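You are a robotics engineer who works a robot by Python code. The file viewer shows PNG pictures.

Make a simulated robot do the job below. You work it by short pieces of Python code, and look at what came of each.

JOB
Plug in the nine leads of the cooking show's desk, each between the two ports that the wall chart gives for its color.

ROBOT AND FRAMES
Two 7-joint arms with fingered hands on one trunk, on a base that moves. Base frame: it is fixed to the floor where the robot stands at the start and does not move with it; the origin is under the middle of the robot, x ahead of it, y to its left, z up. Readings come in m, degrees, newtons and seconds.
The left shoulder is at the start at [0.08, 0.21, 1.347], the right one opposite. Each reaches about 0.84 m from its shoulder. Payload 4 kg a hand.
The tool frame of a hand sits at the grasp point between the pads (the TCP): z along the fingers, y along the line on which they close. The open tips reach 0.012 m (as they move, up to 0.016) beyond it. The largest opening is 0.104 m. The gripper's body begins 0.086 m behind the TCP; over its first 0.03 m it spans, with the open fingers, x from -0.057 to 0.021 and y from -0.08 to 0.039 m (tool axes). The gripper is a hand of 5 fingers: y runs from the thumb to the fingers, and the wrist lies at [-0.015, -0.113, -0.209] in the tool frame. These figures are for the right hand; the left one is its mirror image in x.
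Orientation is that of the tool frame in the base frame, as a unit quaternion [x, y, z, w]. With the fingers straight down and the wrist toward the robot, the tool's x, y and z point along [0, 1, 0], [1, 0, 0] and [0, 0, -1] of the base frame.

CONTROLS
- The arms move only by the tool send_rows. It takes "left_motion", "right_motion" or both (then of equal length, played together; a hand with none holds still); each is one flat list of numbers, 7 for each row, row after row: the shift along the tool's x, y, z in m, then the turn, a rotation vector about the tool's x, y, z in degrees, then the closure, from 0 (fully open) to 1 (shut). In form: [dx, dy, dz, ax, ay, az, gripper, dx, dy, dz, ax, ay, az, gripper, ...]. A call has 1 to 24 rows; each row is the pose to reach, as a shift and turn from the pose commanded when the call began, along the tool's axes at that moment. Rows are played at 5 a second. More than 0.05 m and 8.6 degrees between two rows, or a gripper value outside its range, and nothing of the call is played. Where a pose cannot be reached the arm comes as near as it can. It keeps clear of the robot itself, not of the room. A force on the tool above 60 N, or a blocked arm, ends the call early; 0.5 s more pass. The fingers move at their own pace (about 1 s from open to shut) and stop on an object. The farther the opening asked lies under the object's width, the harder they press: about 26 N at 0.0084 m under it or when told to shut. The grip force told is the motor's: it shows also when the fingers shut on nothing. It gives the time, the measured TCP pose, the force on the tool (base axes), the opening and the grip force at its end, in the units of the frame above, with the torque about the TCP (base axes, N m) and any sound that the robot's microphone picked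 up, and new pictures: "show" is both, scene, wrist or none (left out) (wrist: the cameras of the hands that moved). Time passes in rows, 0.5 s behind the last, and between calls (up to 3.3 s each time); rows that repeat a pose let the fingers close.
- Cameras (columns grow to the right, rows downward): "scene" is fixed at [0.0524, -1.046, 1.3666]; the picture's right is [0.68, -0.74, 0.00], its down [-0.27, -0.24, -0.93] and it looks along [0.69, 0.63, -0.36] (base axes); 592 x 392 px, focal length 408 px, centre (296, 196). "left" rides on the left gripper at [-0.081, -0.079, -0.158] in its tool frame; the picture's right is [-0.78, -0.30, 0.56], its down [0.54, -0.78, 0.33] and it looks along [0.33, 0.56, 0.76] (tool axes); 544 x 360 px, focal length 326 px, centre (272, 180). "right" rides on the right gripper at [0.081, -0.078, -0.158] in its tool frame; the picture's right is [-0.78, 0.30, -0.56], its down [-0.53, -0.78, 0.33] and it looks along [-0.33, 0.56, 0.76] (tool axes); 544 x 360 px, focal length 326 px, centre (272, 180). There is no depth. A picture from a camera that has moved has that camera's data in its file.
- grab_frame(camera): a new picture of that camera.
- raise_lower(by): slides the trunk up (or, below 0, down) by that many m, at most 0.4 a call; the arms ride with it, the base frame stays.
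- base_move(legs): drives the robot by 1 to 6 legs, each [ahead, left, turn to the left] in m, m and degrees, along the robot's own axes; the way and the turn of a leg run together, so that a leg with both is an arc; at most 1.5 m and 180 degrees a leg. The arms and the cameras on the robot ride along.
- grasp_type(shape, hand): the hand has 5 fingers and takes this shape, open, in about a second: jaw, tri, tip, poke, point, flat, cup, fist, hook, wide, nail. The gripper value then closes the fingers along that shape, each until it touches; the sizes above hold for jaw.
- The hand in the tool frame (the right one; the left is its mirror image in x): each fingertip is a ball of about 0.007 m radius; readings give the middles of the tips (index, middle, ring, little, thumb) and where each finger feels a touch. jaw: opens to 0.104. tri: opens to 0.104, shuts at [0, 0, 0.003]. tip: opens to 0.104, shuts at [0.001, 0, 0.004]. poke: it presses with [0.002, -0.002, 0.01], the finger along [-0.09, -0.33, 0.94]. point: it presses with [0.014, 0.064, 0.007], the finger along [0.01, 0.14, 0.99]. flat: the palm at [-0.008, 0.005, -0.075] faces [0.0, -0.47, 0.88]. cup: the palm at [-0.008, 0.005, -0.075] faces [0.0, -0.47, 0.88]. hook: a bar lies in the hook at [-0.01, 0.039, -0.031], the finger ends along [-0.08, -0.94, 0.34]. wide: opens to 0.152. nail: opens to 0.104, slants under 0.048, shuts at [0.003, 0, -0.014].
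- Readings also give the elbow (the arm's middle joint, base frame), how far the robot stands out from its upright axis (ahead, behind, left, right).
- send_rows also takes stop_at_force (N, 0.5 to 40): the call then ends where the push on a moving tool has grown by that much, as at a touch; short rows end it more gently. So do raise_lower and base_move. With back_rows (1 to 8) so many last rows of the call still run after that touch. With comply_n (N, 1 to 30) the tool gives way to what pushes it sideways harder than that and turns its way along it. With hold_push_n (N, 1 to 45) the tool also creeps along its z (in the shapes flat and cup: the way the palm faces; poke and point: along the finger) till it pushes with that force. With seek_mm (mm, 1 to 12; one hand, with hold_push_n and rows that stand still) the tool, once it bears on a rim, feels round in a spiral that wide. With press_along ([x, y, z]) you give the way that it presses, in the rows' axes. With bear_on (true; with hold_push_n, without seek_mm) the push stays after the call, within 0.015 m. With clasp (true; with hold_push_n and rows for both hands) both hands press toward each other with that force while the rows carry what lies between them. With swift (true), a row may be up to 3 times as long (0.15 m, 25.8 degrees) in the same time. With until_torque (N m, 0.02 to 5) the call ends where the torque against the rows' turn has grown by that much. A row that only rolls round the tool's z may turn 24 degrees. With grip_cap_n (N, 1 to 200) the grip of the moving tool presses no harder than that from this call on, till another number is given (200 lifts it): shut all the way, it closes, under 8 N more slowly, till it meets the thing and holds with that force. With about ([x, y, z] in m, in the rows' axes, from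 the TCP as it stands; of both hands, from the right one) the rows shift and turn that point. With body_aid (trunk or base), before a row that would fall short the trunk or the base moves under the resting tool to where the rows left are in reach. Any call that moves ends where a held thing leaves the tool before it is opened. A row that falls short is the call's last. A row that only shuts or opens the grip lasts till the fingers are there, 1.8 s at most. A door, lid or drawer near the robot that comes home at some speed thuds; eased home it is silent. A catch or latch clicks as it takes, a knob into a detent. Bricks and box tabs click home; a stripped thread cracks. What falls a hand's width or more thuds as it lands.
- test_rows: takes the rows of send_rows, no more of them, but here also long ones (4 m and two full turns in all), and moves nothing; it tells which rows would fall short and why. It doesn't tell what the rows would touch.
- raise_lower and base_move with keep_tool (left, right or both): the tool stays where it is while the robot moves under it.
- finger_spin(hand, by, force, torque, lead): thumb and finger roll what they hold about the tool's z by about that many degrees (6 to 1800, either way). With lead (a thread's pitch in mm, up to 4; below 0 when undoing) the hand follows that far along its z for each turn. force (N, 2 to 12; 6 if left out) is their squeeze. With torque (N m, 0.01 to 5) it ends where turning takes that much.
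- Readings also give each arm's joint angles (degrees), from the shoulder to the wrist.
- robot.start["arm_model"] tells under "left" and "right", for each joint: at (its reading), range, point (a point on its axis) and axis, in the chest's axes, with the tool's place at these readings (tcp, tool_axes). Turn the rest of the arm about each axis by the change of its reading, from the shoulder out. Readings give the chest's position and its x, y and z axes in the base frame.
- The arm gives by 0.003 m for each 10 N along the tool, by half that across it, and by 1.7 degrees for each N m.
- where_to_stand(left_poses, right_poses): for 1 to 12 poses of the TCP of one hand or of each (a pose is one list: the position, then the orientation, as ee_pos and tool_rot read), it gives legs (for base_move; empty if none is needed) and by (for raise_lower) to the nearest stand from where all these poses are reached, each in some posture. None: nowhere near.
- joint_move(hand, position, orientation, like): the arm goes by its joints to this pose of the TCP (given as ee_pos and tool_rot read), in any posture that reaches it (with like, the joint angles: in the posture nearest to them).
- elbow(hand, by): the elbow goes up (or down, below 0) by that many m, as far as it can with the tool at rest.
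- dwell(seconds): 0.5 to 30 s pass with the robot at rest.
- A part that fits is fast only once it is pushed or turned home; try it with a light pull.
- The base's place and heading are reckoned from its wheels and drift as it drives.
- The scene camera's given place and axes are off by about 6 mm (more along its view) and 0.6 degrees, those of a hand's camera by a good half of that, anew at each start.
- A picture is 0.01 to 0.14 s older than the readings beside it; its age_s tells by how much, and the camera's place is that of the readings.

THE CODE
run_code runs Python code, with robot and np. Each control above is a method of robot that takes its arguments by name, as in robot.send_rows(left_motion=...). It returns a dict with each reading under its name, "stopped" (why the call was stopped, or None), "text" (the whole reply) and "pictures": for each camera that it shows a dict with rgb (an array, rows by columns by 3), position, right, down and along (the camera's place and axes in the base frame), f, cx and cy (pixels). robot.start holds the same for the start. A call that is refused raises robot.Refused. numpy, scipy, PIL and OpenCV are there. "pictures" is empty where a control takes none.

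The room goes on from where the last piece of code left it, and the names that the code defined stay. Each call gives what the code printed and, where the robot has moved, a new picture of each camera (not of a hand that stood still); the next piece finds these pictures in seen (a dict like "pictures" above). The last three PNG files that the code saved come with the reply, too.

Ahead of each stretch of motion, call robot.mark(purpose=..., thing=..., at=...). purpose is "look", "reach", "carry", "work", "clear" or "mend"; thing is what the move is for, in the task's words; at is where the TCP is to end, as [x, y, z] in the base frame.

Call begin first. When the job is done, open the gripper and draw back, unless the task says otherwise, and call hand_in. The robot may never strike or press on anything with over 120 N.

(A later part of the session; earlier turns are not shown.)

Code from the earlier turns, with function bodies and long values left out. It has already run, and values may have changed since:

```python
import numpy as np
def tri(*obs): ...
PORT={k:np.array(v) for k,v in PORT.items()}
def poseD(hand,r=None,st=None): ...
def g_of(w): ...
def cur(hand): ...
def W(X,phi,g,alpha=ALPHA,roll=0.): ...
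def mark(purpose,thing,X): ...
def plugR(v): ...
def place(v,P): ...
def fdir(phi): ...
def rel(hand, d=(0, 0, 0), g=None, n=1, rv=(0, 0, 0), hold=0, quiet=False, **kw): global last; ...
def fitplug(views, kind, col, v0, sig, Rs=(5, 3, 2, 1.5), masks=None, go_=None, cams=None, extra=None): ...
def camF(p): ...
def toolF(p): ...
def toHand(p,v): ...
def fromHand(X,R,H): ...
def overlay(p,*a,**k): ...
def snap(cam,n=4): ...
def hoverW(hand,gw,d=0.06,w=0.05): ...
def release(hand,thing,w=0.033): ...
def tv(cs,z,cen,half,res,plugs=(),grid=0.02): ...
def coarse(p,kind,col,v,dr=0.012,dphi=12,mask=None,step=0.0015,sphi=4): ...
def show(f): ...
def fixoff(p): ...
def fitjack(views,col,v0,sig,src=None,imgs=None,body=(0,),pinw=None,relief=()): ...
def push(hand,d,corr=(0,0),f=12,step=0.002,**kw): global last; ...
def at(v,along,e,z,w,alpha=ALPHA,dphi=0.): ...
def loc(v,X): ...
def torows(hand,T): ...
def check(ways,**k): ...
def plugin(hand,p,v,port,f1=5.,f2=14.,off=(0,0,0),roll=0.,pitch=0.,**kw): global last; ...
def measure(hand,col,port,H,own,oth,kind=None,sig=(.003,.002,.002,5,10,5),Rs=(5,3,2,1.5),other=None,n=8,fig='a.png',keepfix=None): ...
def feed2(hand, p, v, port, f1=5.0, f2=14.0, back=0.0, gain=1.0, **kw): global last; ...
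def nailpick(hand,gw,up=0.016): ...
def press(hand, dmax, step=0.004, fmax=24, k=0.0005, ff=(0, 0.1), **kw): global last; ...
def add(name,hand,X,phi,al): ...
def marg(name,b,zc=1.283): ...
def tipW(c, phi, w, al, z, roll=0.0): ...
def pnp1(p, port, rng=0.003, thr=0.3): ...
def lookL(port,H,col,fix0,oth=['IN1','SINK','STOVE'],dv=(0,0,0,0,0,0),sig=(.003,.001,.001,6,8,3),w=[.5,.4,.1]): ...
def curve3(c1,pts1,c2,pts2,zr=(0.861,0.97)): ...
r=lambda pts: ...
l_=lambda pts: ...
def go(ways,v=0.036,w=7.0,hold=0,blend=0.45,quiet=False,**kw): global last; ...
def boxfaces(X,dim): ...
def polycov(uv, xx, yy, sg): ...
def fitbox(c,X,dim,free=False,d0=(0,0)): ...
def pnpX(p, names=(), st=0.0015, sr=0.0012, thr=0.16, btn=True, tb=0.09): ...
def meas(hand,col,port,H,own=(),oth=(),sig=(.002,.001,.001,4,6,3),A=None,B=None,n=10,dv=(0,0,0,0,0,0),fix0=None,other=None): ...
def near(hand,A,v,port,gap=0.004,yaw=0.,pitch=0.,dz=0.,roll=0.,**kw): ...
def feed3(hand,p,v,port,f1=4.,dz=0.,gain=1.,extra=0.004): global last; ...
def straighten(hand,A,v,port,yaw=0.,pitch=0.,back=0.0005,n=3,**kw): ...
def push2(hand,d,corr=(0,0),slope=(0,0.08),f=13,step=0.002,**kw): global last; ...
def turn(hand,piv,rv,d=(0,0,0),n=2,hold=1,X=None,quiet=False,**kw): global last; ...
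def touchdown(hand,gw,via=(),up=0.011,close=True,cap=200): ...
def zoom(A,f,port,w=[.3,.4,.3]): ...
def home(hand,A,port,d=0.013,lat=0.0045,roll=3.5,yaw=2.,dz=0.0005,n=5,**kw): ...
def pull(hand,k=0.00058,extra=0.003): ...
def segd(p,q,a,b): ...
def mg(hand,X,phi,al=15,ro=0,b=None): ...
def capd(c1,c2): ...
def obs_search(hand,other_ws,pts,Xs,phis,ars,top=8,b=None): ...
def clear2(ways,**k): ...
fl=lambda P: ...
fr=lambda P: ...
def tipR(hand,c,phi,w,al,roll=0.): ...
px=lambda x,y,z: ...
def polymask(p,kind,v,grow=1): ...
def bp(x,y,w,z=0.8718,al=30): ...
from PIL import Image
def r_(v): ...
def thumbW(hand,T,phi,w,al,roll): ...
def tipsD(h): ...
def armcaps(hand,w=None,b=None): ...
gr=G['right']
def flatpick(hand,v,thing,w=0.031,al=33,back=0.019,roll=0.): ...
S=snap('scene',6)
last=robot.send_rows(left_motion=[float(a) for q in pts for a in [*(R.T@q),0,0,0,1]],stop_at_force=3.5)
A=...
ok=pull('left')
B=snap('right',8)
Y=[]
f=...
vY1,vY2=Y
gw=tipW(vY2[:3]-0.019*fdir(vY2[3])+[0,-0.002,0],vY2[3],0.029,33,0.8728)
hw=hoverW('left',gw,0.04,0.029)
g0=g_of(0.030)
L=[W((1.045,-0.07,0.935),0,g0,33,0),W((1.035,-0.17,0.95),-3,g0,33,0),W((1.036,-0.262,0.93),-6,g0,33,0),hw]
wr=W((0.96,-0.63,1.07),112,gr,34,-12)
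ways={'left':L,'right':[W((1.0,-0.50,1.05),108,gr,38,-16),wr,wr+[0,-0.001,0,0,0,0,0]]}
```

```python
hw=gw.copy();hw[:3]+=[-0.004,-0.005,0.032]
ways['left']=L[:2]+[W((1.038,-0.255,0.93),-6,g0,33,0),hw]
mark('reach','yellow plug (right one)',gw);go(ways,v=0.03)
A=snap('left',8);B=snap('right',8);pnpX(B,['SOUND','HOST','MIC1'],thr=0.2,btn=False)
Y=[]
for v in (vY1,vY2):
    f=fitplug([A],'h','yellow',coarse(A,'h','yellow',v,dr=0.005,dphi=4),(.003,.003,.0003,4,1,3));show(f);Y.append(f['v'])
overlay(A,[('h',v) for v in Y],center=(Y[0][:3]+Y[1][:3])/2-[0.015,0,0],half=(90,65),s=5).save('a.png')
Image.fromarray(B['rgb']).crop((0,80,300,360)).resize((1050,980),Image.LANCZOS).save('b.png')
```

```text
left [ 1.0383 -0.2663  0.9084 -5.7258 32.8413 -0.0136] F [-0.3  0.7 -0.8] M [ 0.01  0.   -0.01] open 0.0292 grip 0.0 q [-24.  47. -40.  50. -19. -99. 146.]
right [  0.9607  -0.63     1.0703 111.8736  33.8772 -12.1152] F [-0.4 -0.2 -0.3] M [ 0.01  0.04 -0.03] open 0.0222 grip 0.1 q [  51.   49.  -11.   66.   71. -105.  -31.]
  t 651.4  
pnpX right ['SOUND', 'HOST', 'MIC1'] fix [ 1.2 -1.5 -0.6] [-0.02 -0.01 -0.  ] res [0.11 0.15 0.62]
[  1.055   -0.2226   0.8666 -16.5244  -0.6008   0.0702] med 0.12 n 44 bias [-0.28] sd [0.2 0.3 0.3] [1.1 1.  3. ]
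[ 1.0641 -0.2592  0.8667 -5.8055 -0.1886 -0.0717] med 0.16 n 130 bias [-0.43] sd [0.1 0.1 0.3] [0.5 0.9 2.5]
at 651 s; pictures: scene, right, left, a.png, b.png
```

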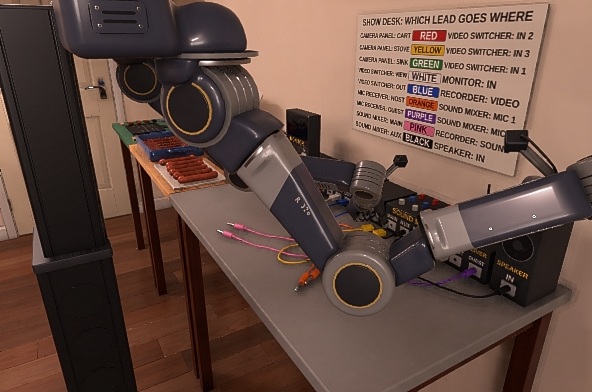

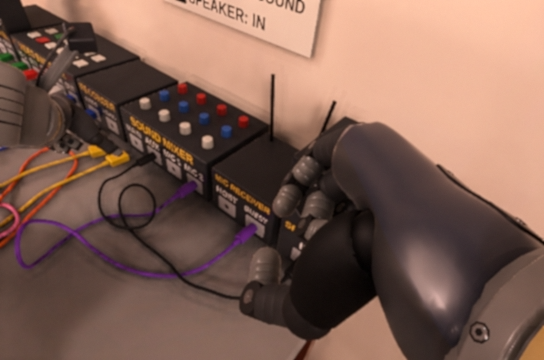

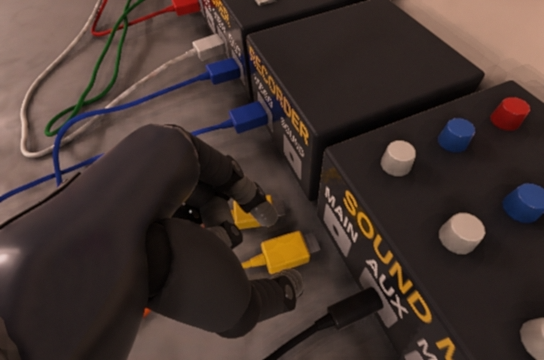

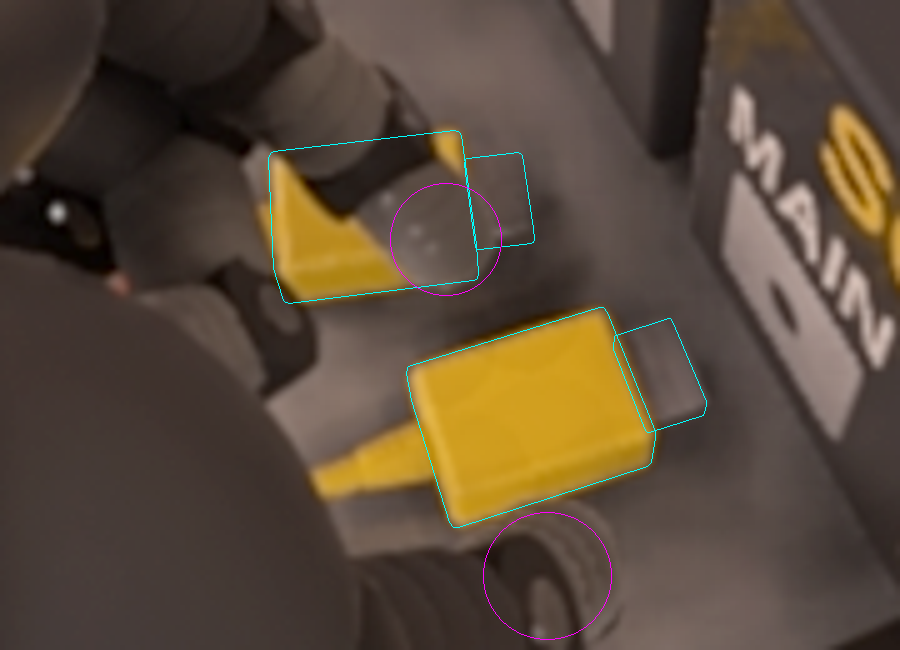

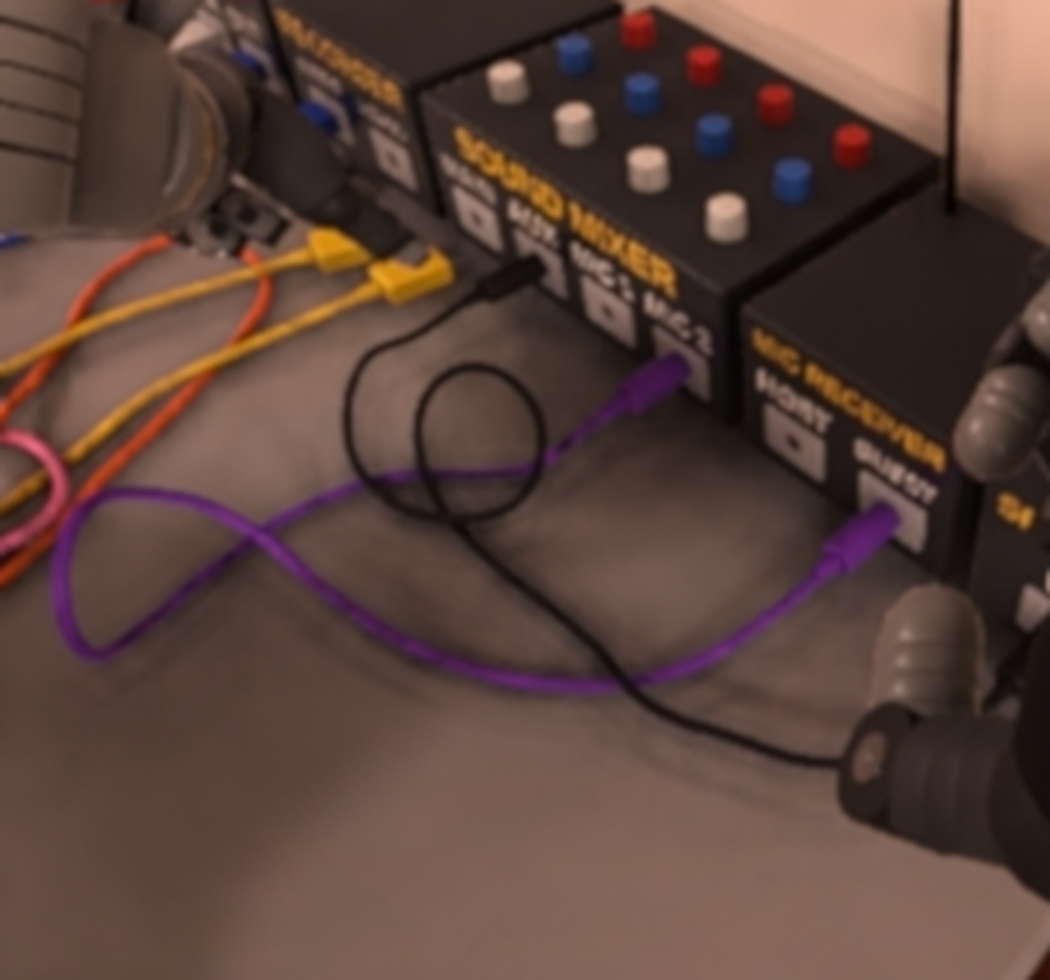

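```python
cB=camF(B);cS=camF(S)
print('purple low corner',tri((cB,28.6,267.7),(cS,356,265)),'top',tri((cB,37,220.6),(cS,359.4,241)))
vY1,vY2=Y
v=vY2.copy();v[1]-=0.0022
def flatpick(hand,v,thing,w=0.031,al=33,back=0.019,roll=0.,z=0.8722):
    gw=tipW(v[:3]-back*fdir(v[3]),v[3],w,al,z,roll);mark('reach',thing,gw)
    a=gw.copy();a[2]+=0.018
    go({hand:[a,gw]},v=0.012,stop_at_force=4);tipsD(hand)
    if last['stopped'] and poseD(hand)[0][2]>z+0.002: print('stopped high');return False
    rel(hand,g=1.0,grip_cap_n=22,hold=2);tipsD(hand);return True
flatpick('left',v,'yellow plug (right one)',w=0.029)
A=snap('left',8)
f=fitplug([A],'h','yellow',v,(.003,.003,.0005,6,3,5));show(f);H=toHand(A,f['v']);print(H[0])
overlay(A,[('h',f['v'])],half=(70,50),s=7,pts=f['pts'][0],gamma=0.7).save('a.png')
```

```text
purple low corner (array([ 0.8649, -0.3893,  0.892 ]), [[1.1, 0.8], [-0.4, -0.5]]) top (array([ 0.8962, -0.3625,  0.9275]), [[-2.0, -1.5], [0.6, 1.0]])
left [ 1.0411 -0.2611  0.8724 -5.7479 32.873  -0.0071] F [-0.3  1.1  0.2] M [-0.05 -0.02 -0.01] open 0.0291 grip 0.0 q [-25.  45. -40.  45. -20. -93. 149.]
  t 653.5  {'left_touch': [None, None, None, None, [0.005, -0.0233, 0.011]]}
  tip 0 [ 1.0459 -0.2394  0.8693] touch None None
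  tip 4 [ 1.0397 -0.283   0.8704] touch [ 1.0405 -0.2845  0.8605] [  0.8  -1.5 -10. ]
left [ 1.041  -0.2612  0.8721 -5.7258 32.8413 -0.0136] F [ 0.5 -1.1  2. ] M [0.04 0.04 0.01] open 0.0156 grip 9.5 q [-25.  45. -40.  45. -20. -93. 149.]
  t 654.8  {'left_mean force': [0.22, 0.04, 1.44], 'left_touch': [[0.0001, 0.0101, 0.0047], None, None, None, [0.0002, -0.0121, 0.0027]], 'right_mean force': [-0.18, 0.03, 0.04]}
  tip 0 [ 1.0461 -0.2475  0.8698] touch [ 1.0445 -0.2514  0.8681] [-1.7 -3.9 -1.7]
  tip 4 [ 1.042  -0.2782  0.87  ] touch [ 1.0411 -0.2733  0.8697] [-0.9  4.8 -0.3]
[ 1.0626 -0.2636  0.8666 -6.5299 -0.1718 -1.2413] med 0.08 n 94 bias [-0.56] sd [0.1 0.2 0.5] [0.6 1.3 3.2]
[-0.0153 -0.0008  0.0153]
at 655 s; pictures: scene, left, a.png
```

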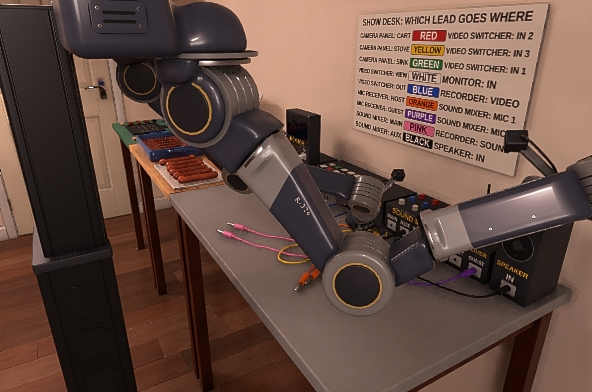

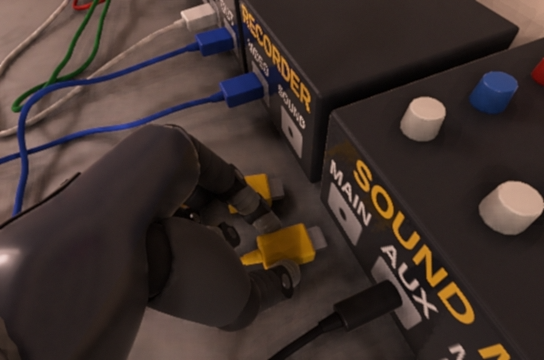

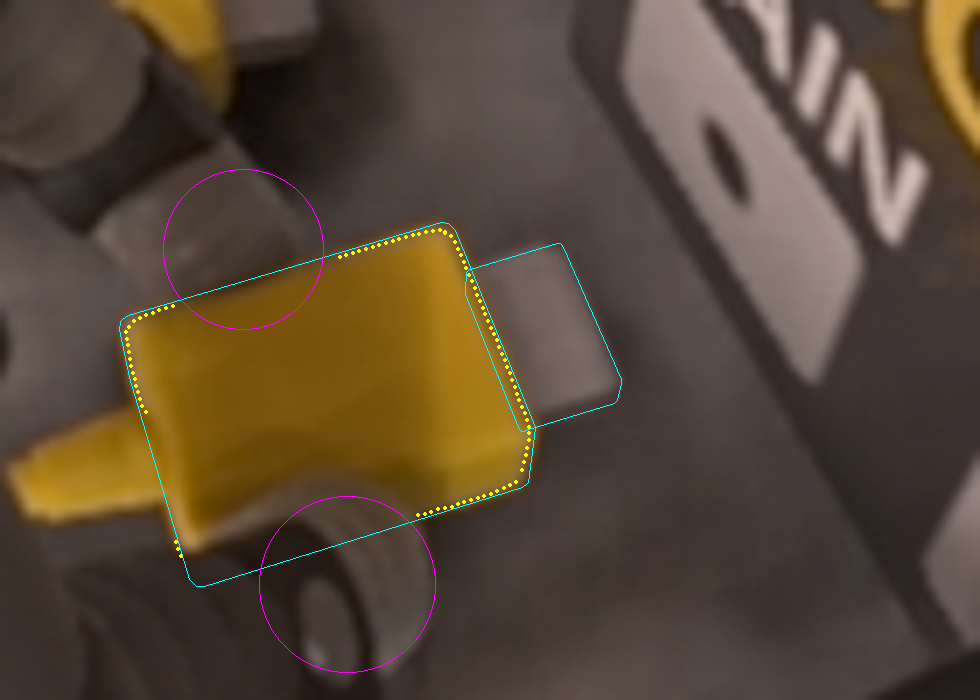

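```python
L=[W((1.02,-0.26,0.90),-8,1,33,0),W((0.96,-0.272,0.913),-38,1,33,0),W((0.875,-0.295,0.915),-82,1,33,0)]
ways={'left':L};clear2(ways,v=0.025)
if check(ways,v=0.025):
    mark('carry','yellow plug (right one), aside to free the orange lead',W((0.815,-0.48,0.873),-112,1))
    go(ways,v=0.025);tipsD('left')
A=snap('left',6);B=snap('right',6);S=snap('scene',6)
Image.fromarray(S['rgb']).crop((200,190,440,320)).resize((1440,780),Image.LANCZOS).save('a.png')
Image.fromarray(B['rgb']).crop((0,80,300,360)).resize((1050,980),Image.LANCZOS).save('b.png')
```

```text
arm-arm clearance cm [19, 19, 21, 21, 21, 21, 22, 22, 23, 24, 25, 24, 24, 24]
14 rows: ['every row is in reach']
left [  0.8769  -0.2923   0.9157 -82.2212  33.0561   0.0878] F [ 0.5 -0.3  0.3] M [-0.02  0.04  0.03] open 0.0176 grip 9.9 q [ 25.  -4. -56. 108.  -5. -58.  49.]
  t 658.1  {'left_touch': [[-0.0007, 0.0076, 0.0035], None, None, None, [-0.0011, -0.0135, 0.001]]}
  tip 0 [ 0.8888 -0.2943  0.9133] touch [ 0.8847 -0.2938  0.9132] [-4.   0.6 -0.1]
  tip 4 [ 0.8626 -0.296   0.9141] touch [ 0.8637 -0.2956  0.9154] [1.  0.4 1.4]
at 660 s; pictures: scene, left, a.png, b.png
```

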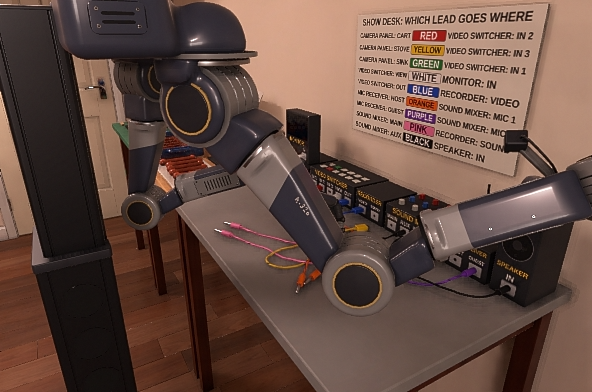

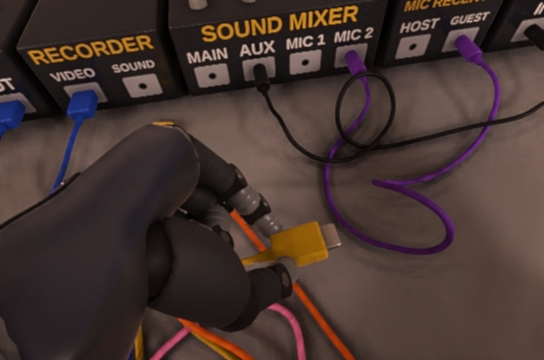

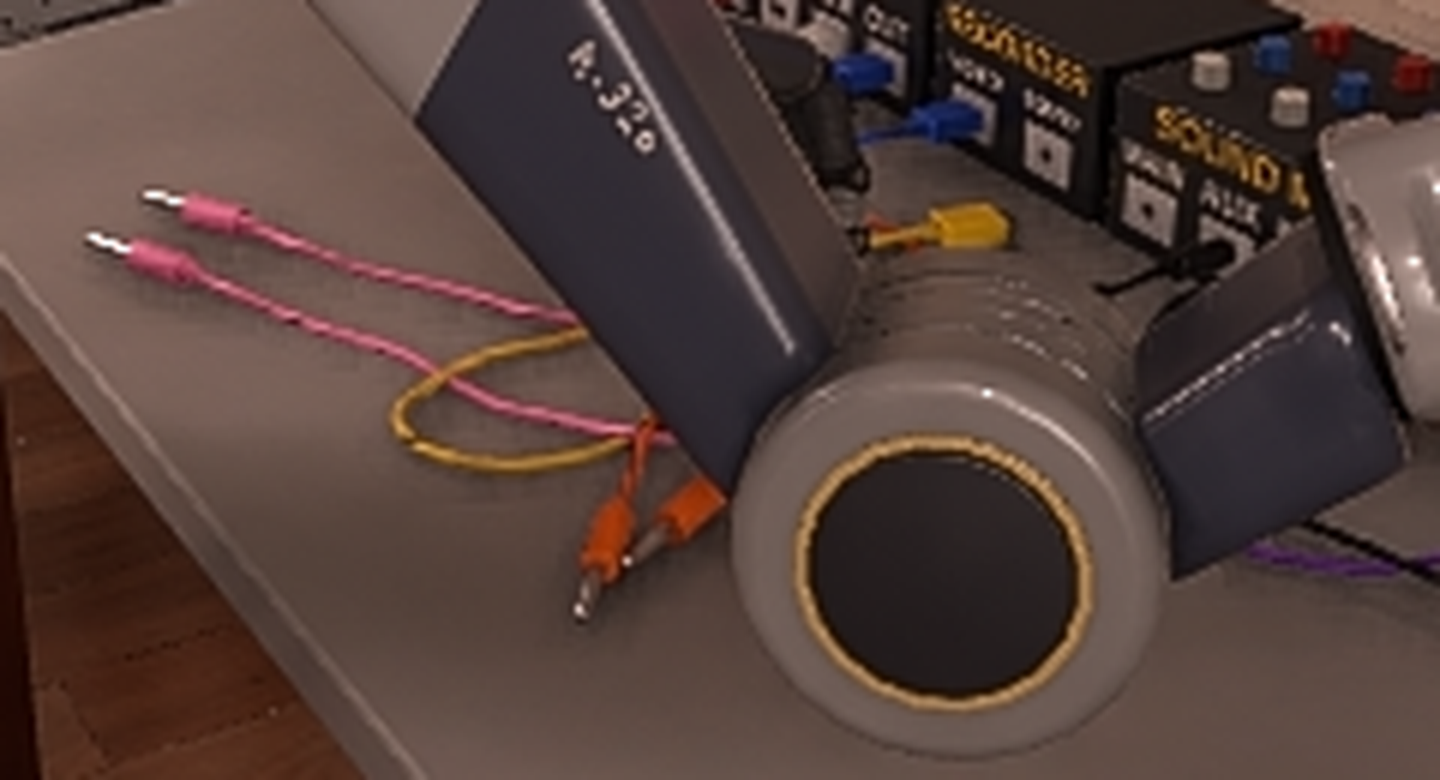

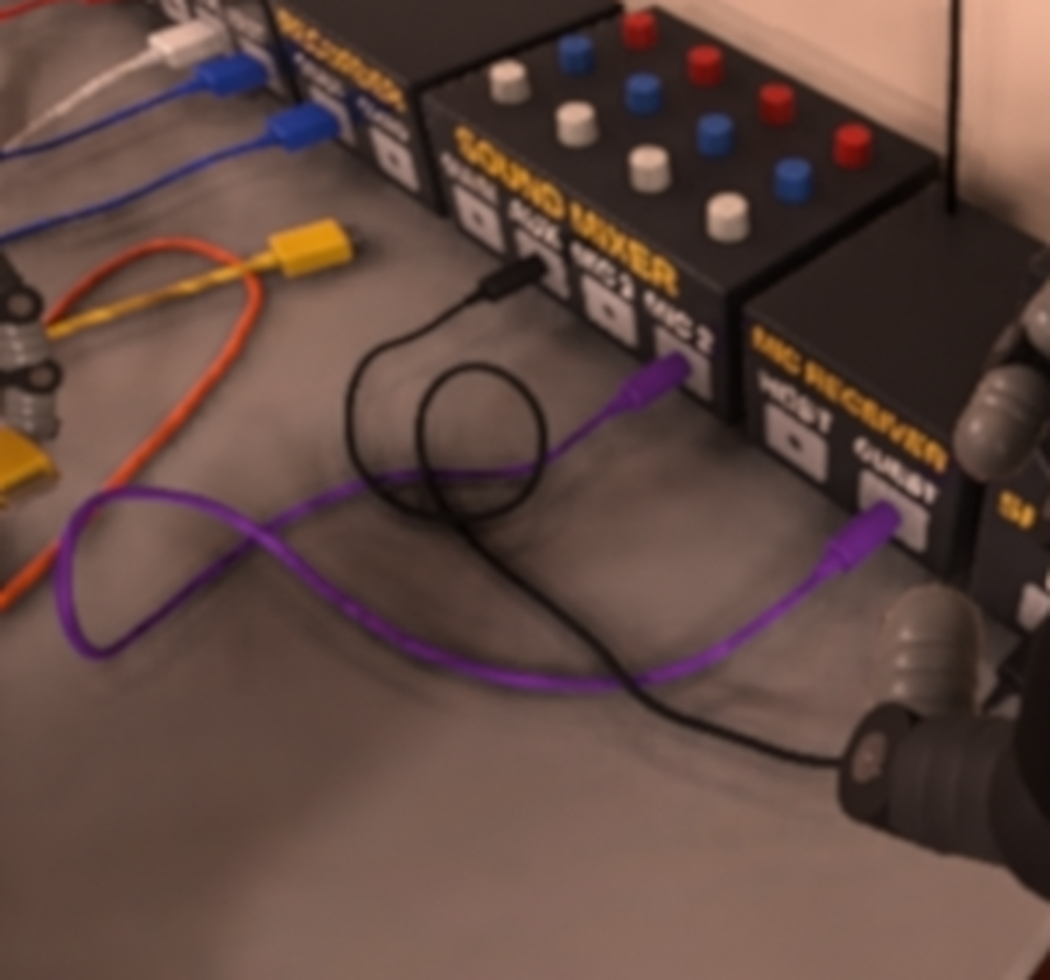

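```python
vp=fromHand(*toolF(A),H);res=[]
for pi in (0,15,30,45):
    c_=place(vp,np.array([-0.02,0,0.003]));v0=vp.copy();v0[4]=pi;v0[:3]=c_+plugR(v0)@[0.021,0,-0.003]
    f=fitplug([A],'h','yellow',v0,(.003,.002,.002,6,10,6));show(f);res.append(f)
f=max(res,key=lambda f:f['n']/(f['med']+0.1));print(vp,toHand(A,f['v'])[0])
overlay(A,[('h',f['v'])],half=(90,65),s=6,pts=f['pts'][0],gamma=0.7).save('a.png')
tv([camF(A),camF(S)],0.866,(0.83,-0.28),0.2,0.0005).save('b.png')
```

```text
[  0.8793  -0.3164   0.9078 -81.4998  -4.3401   0.9678] med 0.07 n 40 bias [-0.33] sd [0.8 0.7 1.8] [3.1 7.  5.4]
[  0.8775  -0.3149   0.9118 -85.1907   7.422    2.8111] med 0.1 n 37 bias [-0.55] sd [0.8 0.4 1.8] [3.4 7.2 5.7]
[  0.8764  -0.315    0.9147 -87.4402  13.6725   5.6759] med 0.1 n 38 bias [-0.7] sd [0.8 0.5 1.8] [3.2 6.7 5.3]
[  0.8836  -0.3114   0.9252 -75.2977  39.1485   3.4411] med 0.22 n 14 bias [0.26] sd [0.9 0.3 1.8] [3.2 6.5 5.2]
[  0.8798  -0.3154   0.9096 -82.9223   0.0387  -1.087 ] [-0.0151 -0.0015  0.0173]
at 660 s; pictures: a.png, b.png
```

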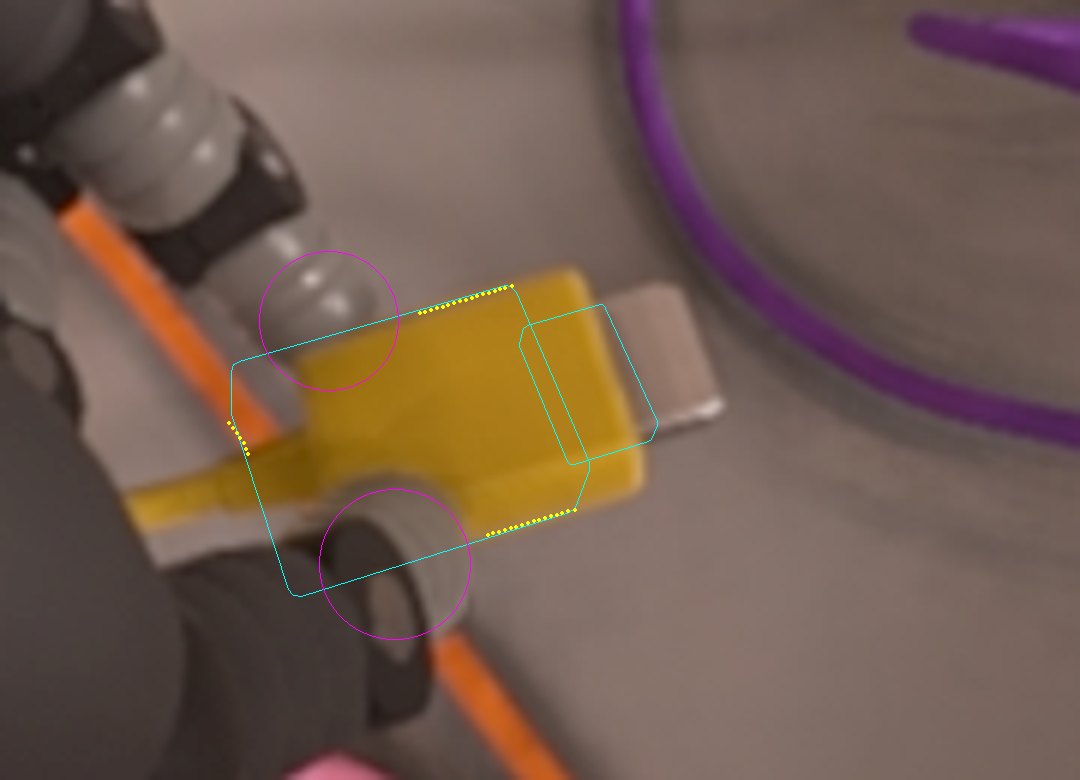

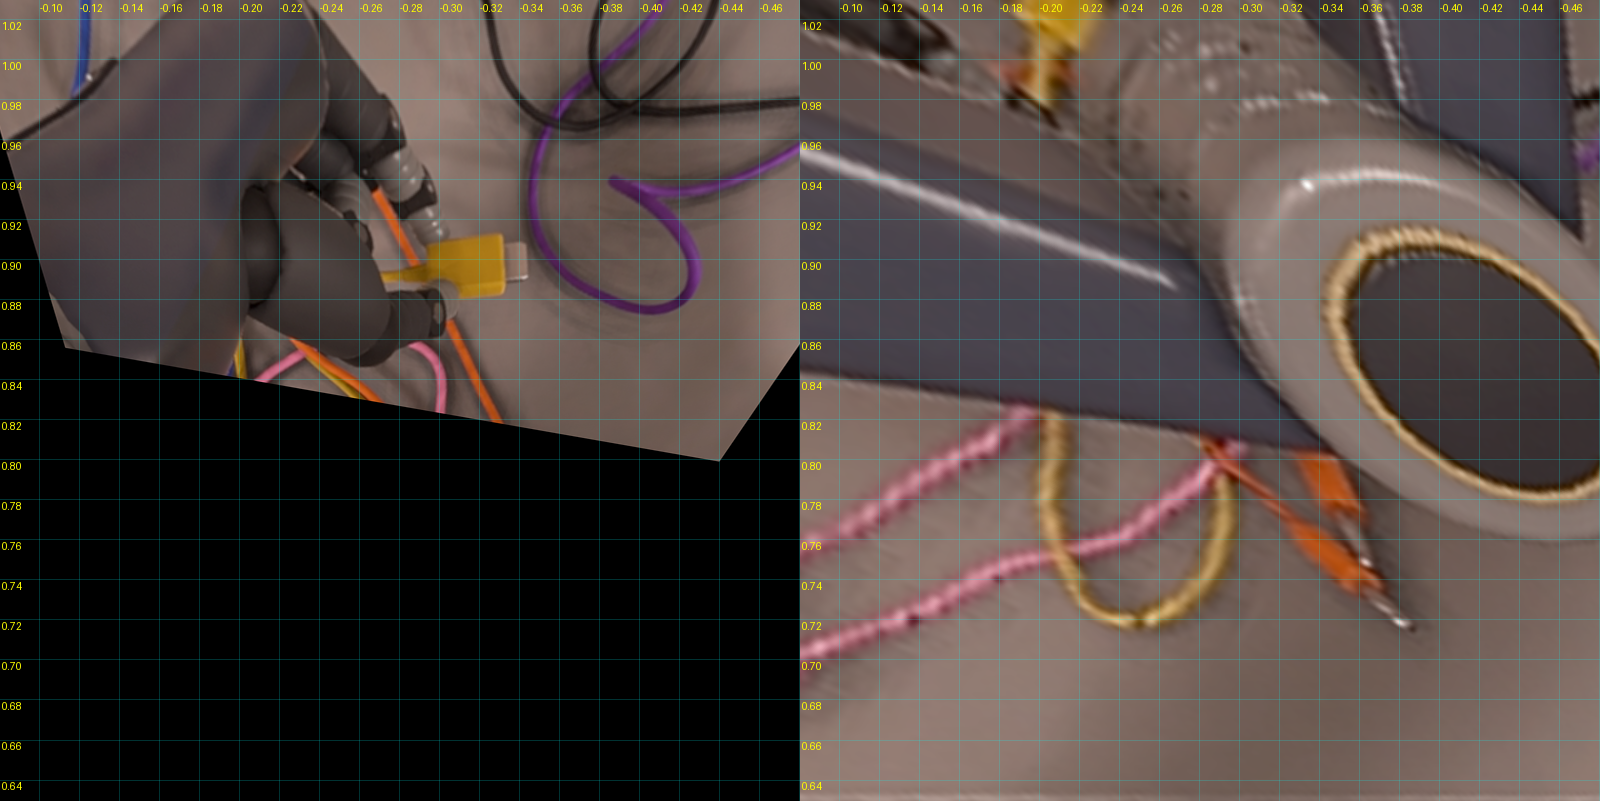

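```python
L=[W((0.838,-0.325,0.905),-102,1,33,0),W((0.825,-0.385,0.895),-108,1,33,0),W((0.82,-0.455,0.878),-110,1,33,0)]
ways={'left':L};clear2(ways,v=0.028)
if check(ways,v=0.028):
    go(ways,v=0.028);tipsD('left')
A=snap('left',6);B=snap('right',6);S=snap('scene',6)
Image.fromarray(S['rgb']).crop((200,190,440,320)).resize((1440,780),Image.LANCZOS).save('a.png')
Image.fromarray(B['rgb']).crop((0,80,300,360)).resize((1050,980),Image.LANCZOS).save('b.png')
Image.fromarray(A['rgb']).crop((180,160,380,320)).resize((1000,800),Image.LANCZOS).save('c.png')
```

```text
arm-arm clearance cm [24, 23, 23, 22, 20, 18, 16, 15, 13, 13]
10 rows: ['every row is in reach']
left [   0.819    -0.4553    0.8779 -109.6575   32.9952    0.3476] F [0.4 0.2 0.8] M [ 0.01 -0.01  0.02] open 0.0147 grip 9.9 q [ -1.  19. -62.  87.   8. -48.  59.]
  t 665.6  {'left_touch': [[-0.0011, 0.0078, 0.0029], None, None, None, [0.0001, -0.0142, 0.0035]]}
  tip 0 [ 0.8298 -0.4628  0.8754] touch [ 0.8255 -0.4603  0.8761] [-4.3  2.5  0.7]
  tip 4 [ 0.8032 -0.4515  0.8754] touch [ 0.805  -0.4523  0.8748] [ 1.8 -0.8 -0.6]
at 667 s; pictures: scene, left, a.png, b.png, c.png
```

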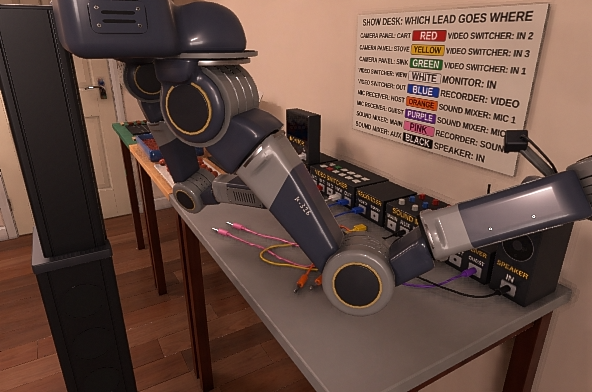

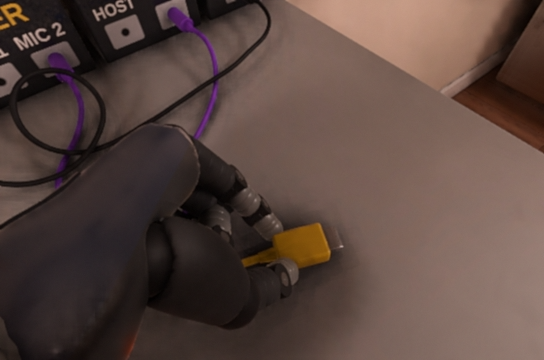

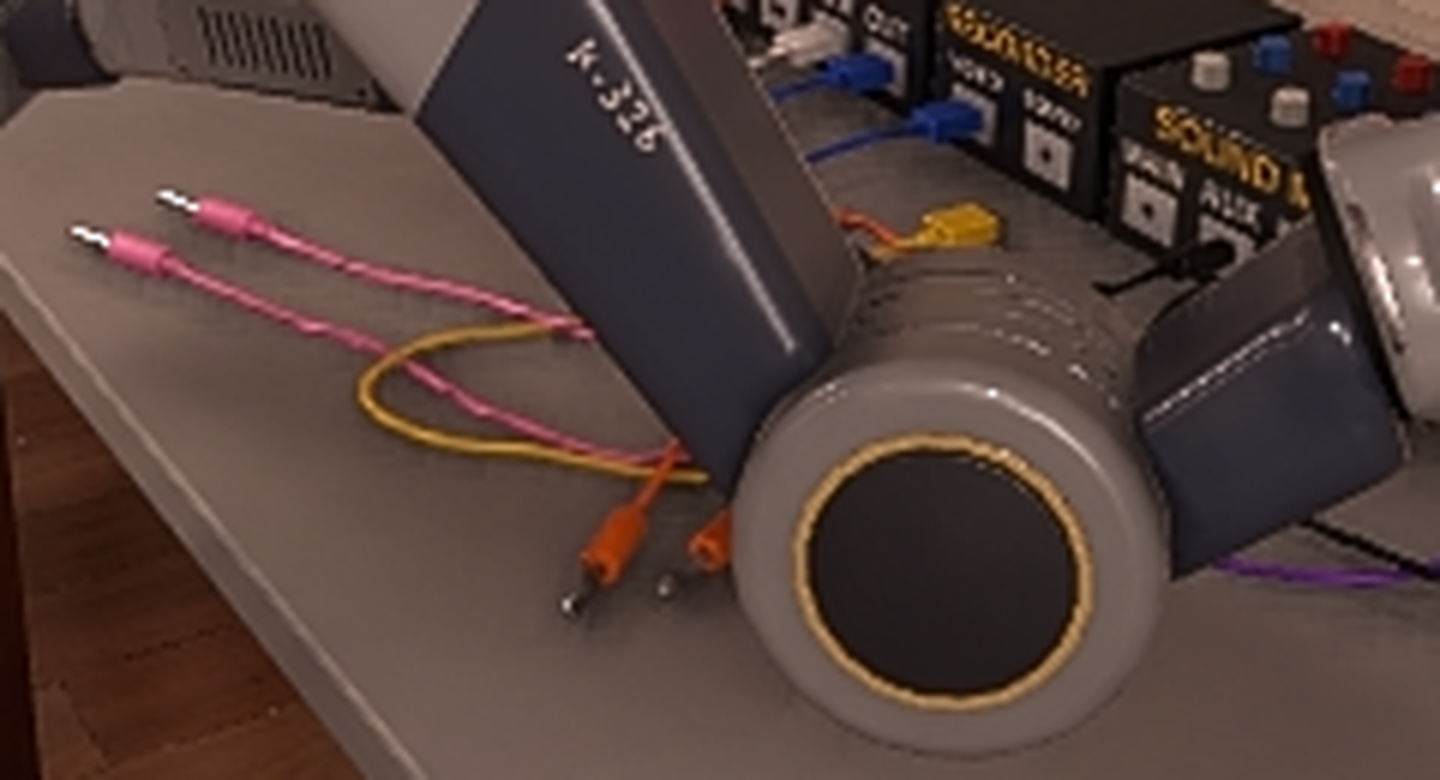

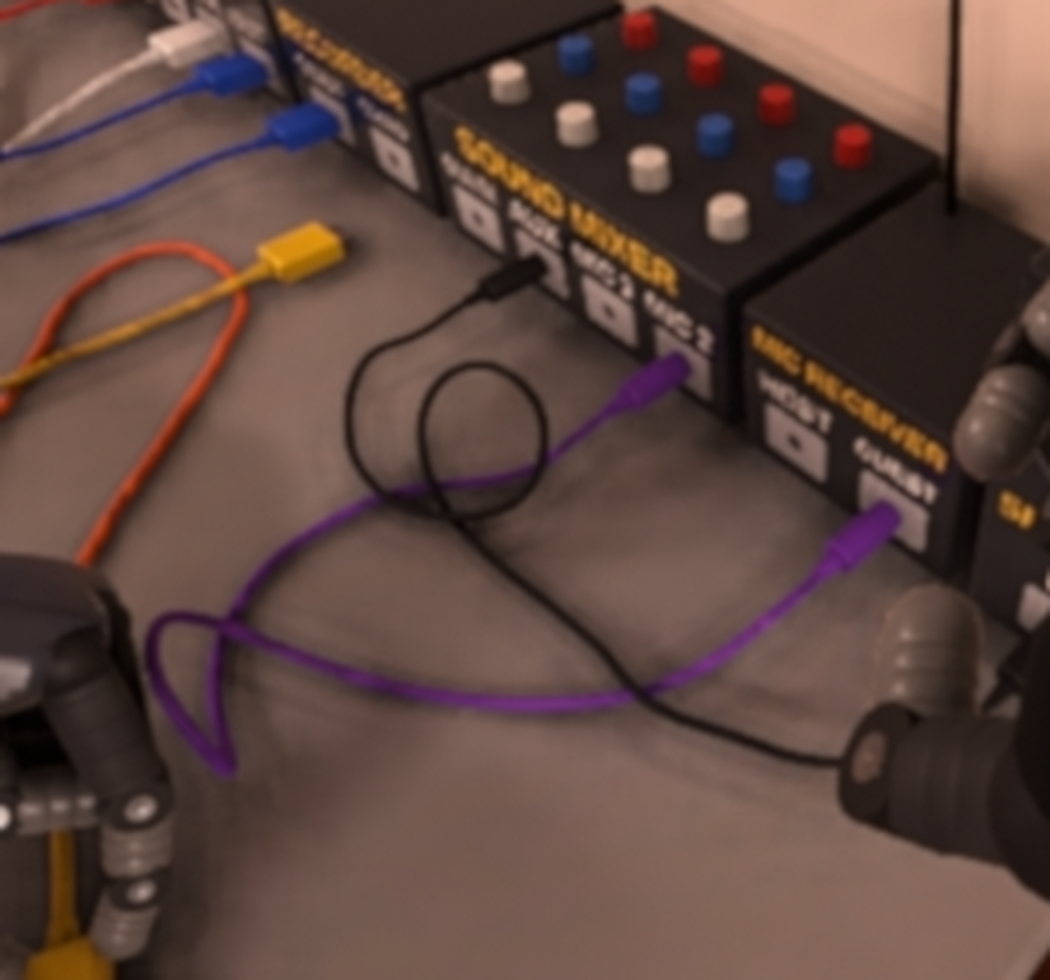

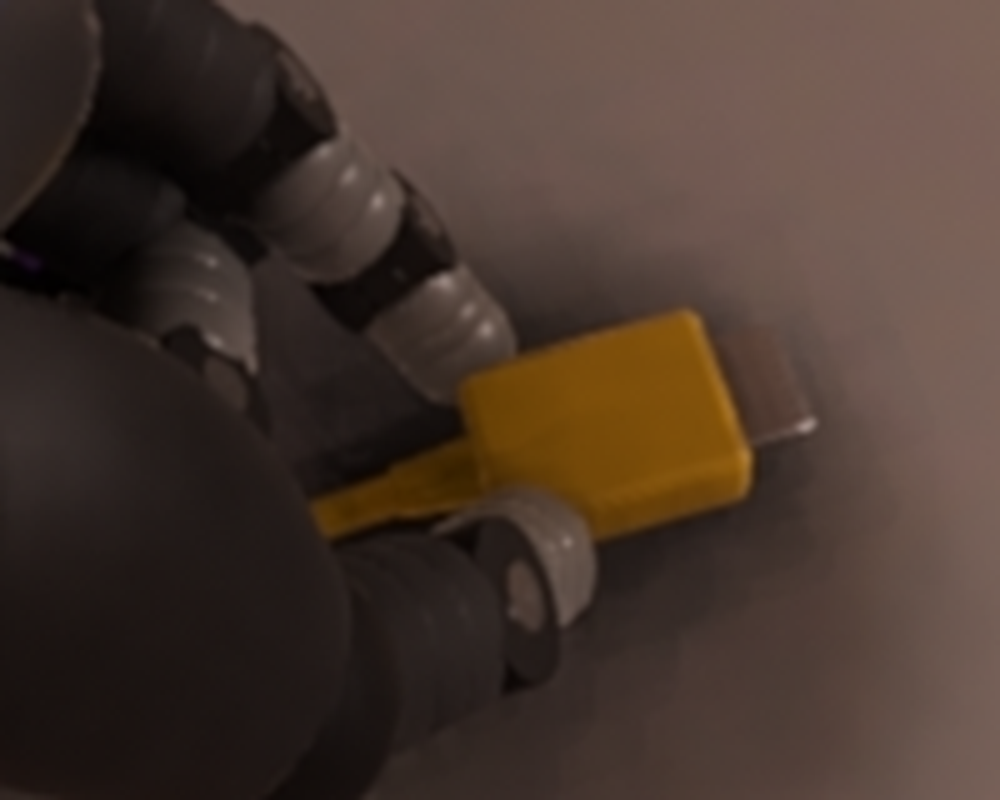

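```python
pnpX(B,['SOUND','HOST','MIC1'],thr=0.2,btn=False)
f=fitplug([B],'h','yellow',coarse(B,'h','yellow',vY1,dr=0.015),(.004,.004,.0003,6,1,3));show(f);vY1=f['v']
rel('left',(0,0,-0.0045),n=2);
mark('clear','yellow plug (right one)',cur('left')+[0,0,0.05,0,0,0,0]);rel('left',g=g_of(0.036))
A=snap('left',6);f=fitplug([A],'h','yellow',coarse(A,'h','yellow',np.array([0.809,-0.483,0.8668,-112,0,0]),dr=0.008),(.003,.003,.001,6,5,8));show(f);vY2=f['v']
overlay(A,[('h',f['v'])],half=(70,50),s=7,pts=f['pts'][0],gamma=0.7).save('a.png')
gw=tipW(vY1[:3]-0.019*fdir(vY1[3]),vY1[3],0.031,33,0.8728);hw=gw.copy();hw[:3]+=[-0.004,-0.006,0.033];g0=g_of(0.036)
L=[W((0.815,-0.44,0.925),-108,g0,33,0),W((0.86,-0.32,0.975),-75,g0,33,0),W((0.98,-0.24,0.955),-28,g0,33,0),hw]
wobs=W((1.0,-0.47,1.02),112,gr,36,-18);cr=cur('right')
ways={'left':L};clear2(ways);check(ways)
```

```text
pnpX right ['SOUND', 'HOST', 'MIC1'] fix [ 0.8 -0.9  1.3] [ 0.   -0.02  0.03] res [0.36 0.22 0.43]
[ 1.0381 -0.2106  0.8666 -0.4925 -0.6364 -1.3518] med 0.06 n 56 bias [-0.38] sd [0.4 0.5 0.3] [2.4 1.  2.5]
left [   0.8193   -0.4551    0.872  -109.8048   32.98      0.391 ] F [-0.   0.4  0.6] M [-0.03 -0.01  0.  ] open 0.0147 grip 9.9 q [ -1.  19. -62.  86.   8. -47.  58.]
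  t 671.2  {'left_touch': [[-0.0007, 0.0072, 0.003], None, None, None, [0.0004, -0.0144, 0.0026]]}
left [   0.8195   -0.455     0.8721 -109.6718   33.0935    0.2986] F [ 0.7  0.8 -0.2] M [-0.06  0.01 -0.04] open 0.0358 grip 0.0 q [ -1.  19. -62.  86.   8. -47.  58.]
  t 672.7  {'left_mean force': [-0.1, 0.05, 0.34], 'left_touch': [None, None, None, None, [0.0058, -0.0282, 0.0117]], 'right_mean force': [0.14, 0.01, 0.2]}
[   0.8073   -0.481     0.8668 -110.2914    1.2682   -2.4833] med 0.09 n 147 bias [-0.63] sd [0.3 0.3 1. ] [0.6 1.5 3.6]
arm-arm clearance cm [13, 13, 13, 15, 16, 17, 19, 20, 20, 20, 20, 21, 21, 22, 22, 22, 22, 22, 22]
19 rows: ['every row is in reach']
at 673 s; pictures: scene, left, a.png
```

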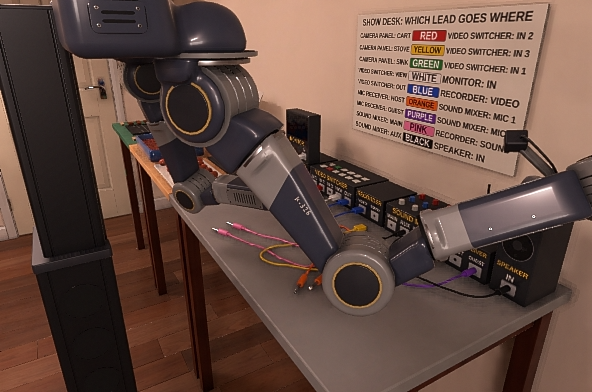

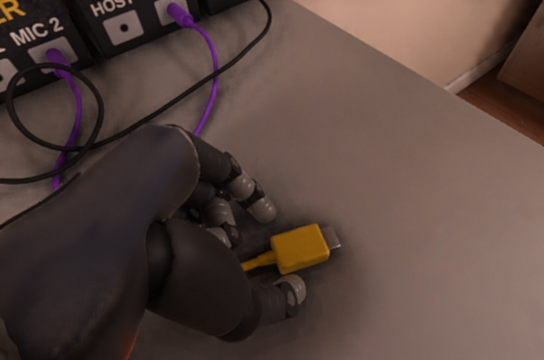

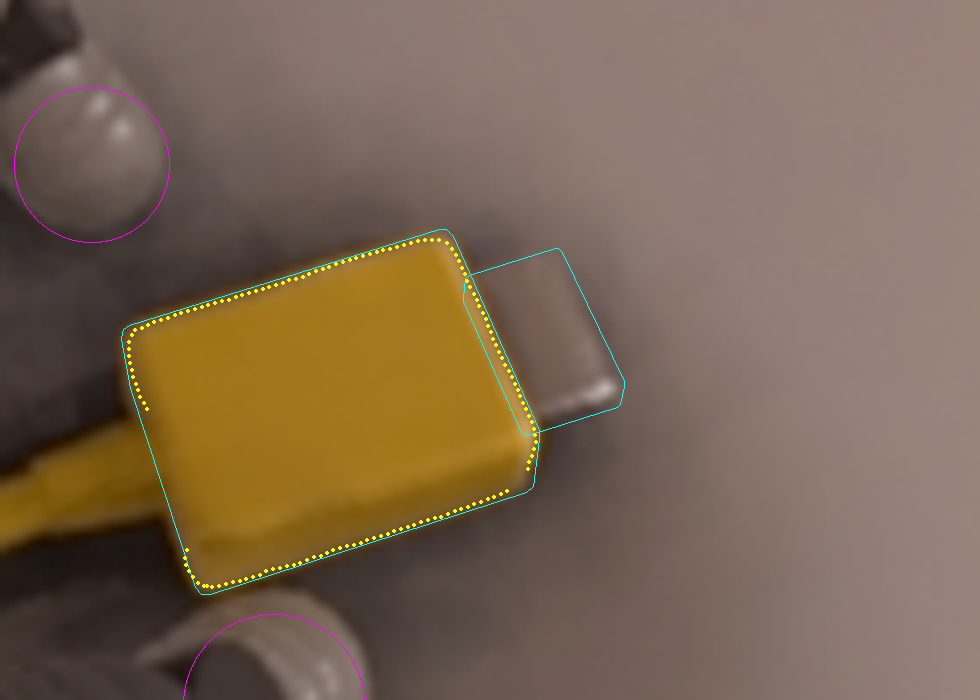

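```python
mark('reach','yellow plug (left one)',gw);go(ways)
A=snap('left',8)
f=fitplug([A],'h','yellow',coarse(A,'h','yellow',vY1,dr=0.008),(.003,.003,.0005,5,2,4));show(f);vY1=f['v']
overlay(A,[('h',f['v'])],half=(90,65),s=5,pts=f['pts'][0],gamma=0.7).save('a.png')
S=snap('scene',6);B=snap('right',6);pnpX(B,['SOUND','HOST','MIC1'],thr=0.2,btn=False)
tv([camF(B),camF(S)],0.865,(0.85,-0.28),0.24,0.0006).save('b.png')
```

```text
left [ 1.0178 -0.2202  0.9041 -0.9062 32.7392 -0.1178] F [-0.4 -0.5  0.3] M [-0.03  0.01  0.02] open 0.0338 grip 0.0 q [ -19.   39.  -38.   61.  -24. -103.  145.]
  t 677.0  
[ 1.0373 -0.2084  0.8665  0.7873 -0.593  -2.1427] med 0.06 n 133 bias [-0.42] sd [0.1 0.2 0.5] [0.6 1.2 3.2]
pnpX right ['SOUND', 'HOST', 'MIC1'] fix [ 0.8 -0.9  1.2] [ 0.   -0.02  0.03] res [0.36 0.2  0.62]
at 677 s; pictures: scene, left, a.png, b.png
```

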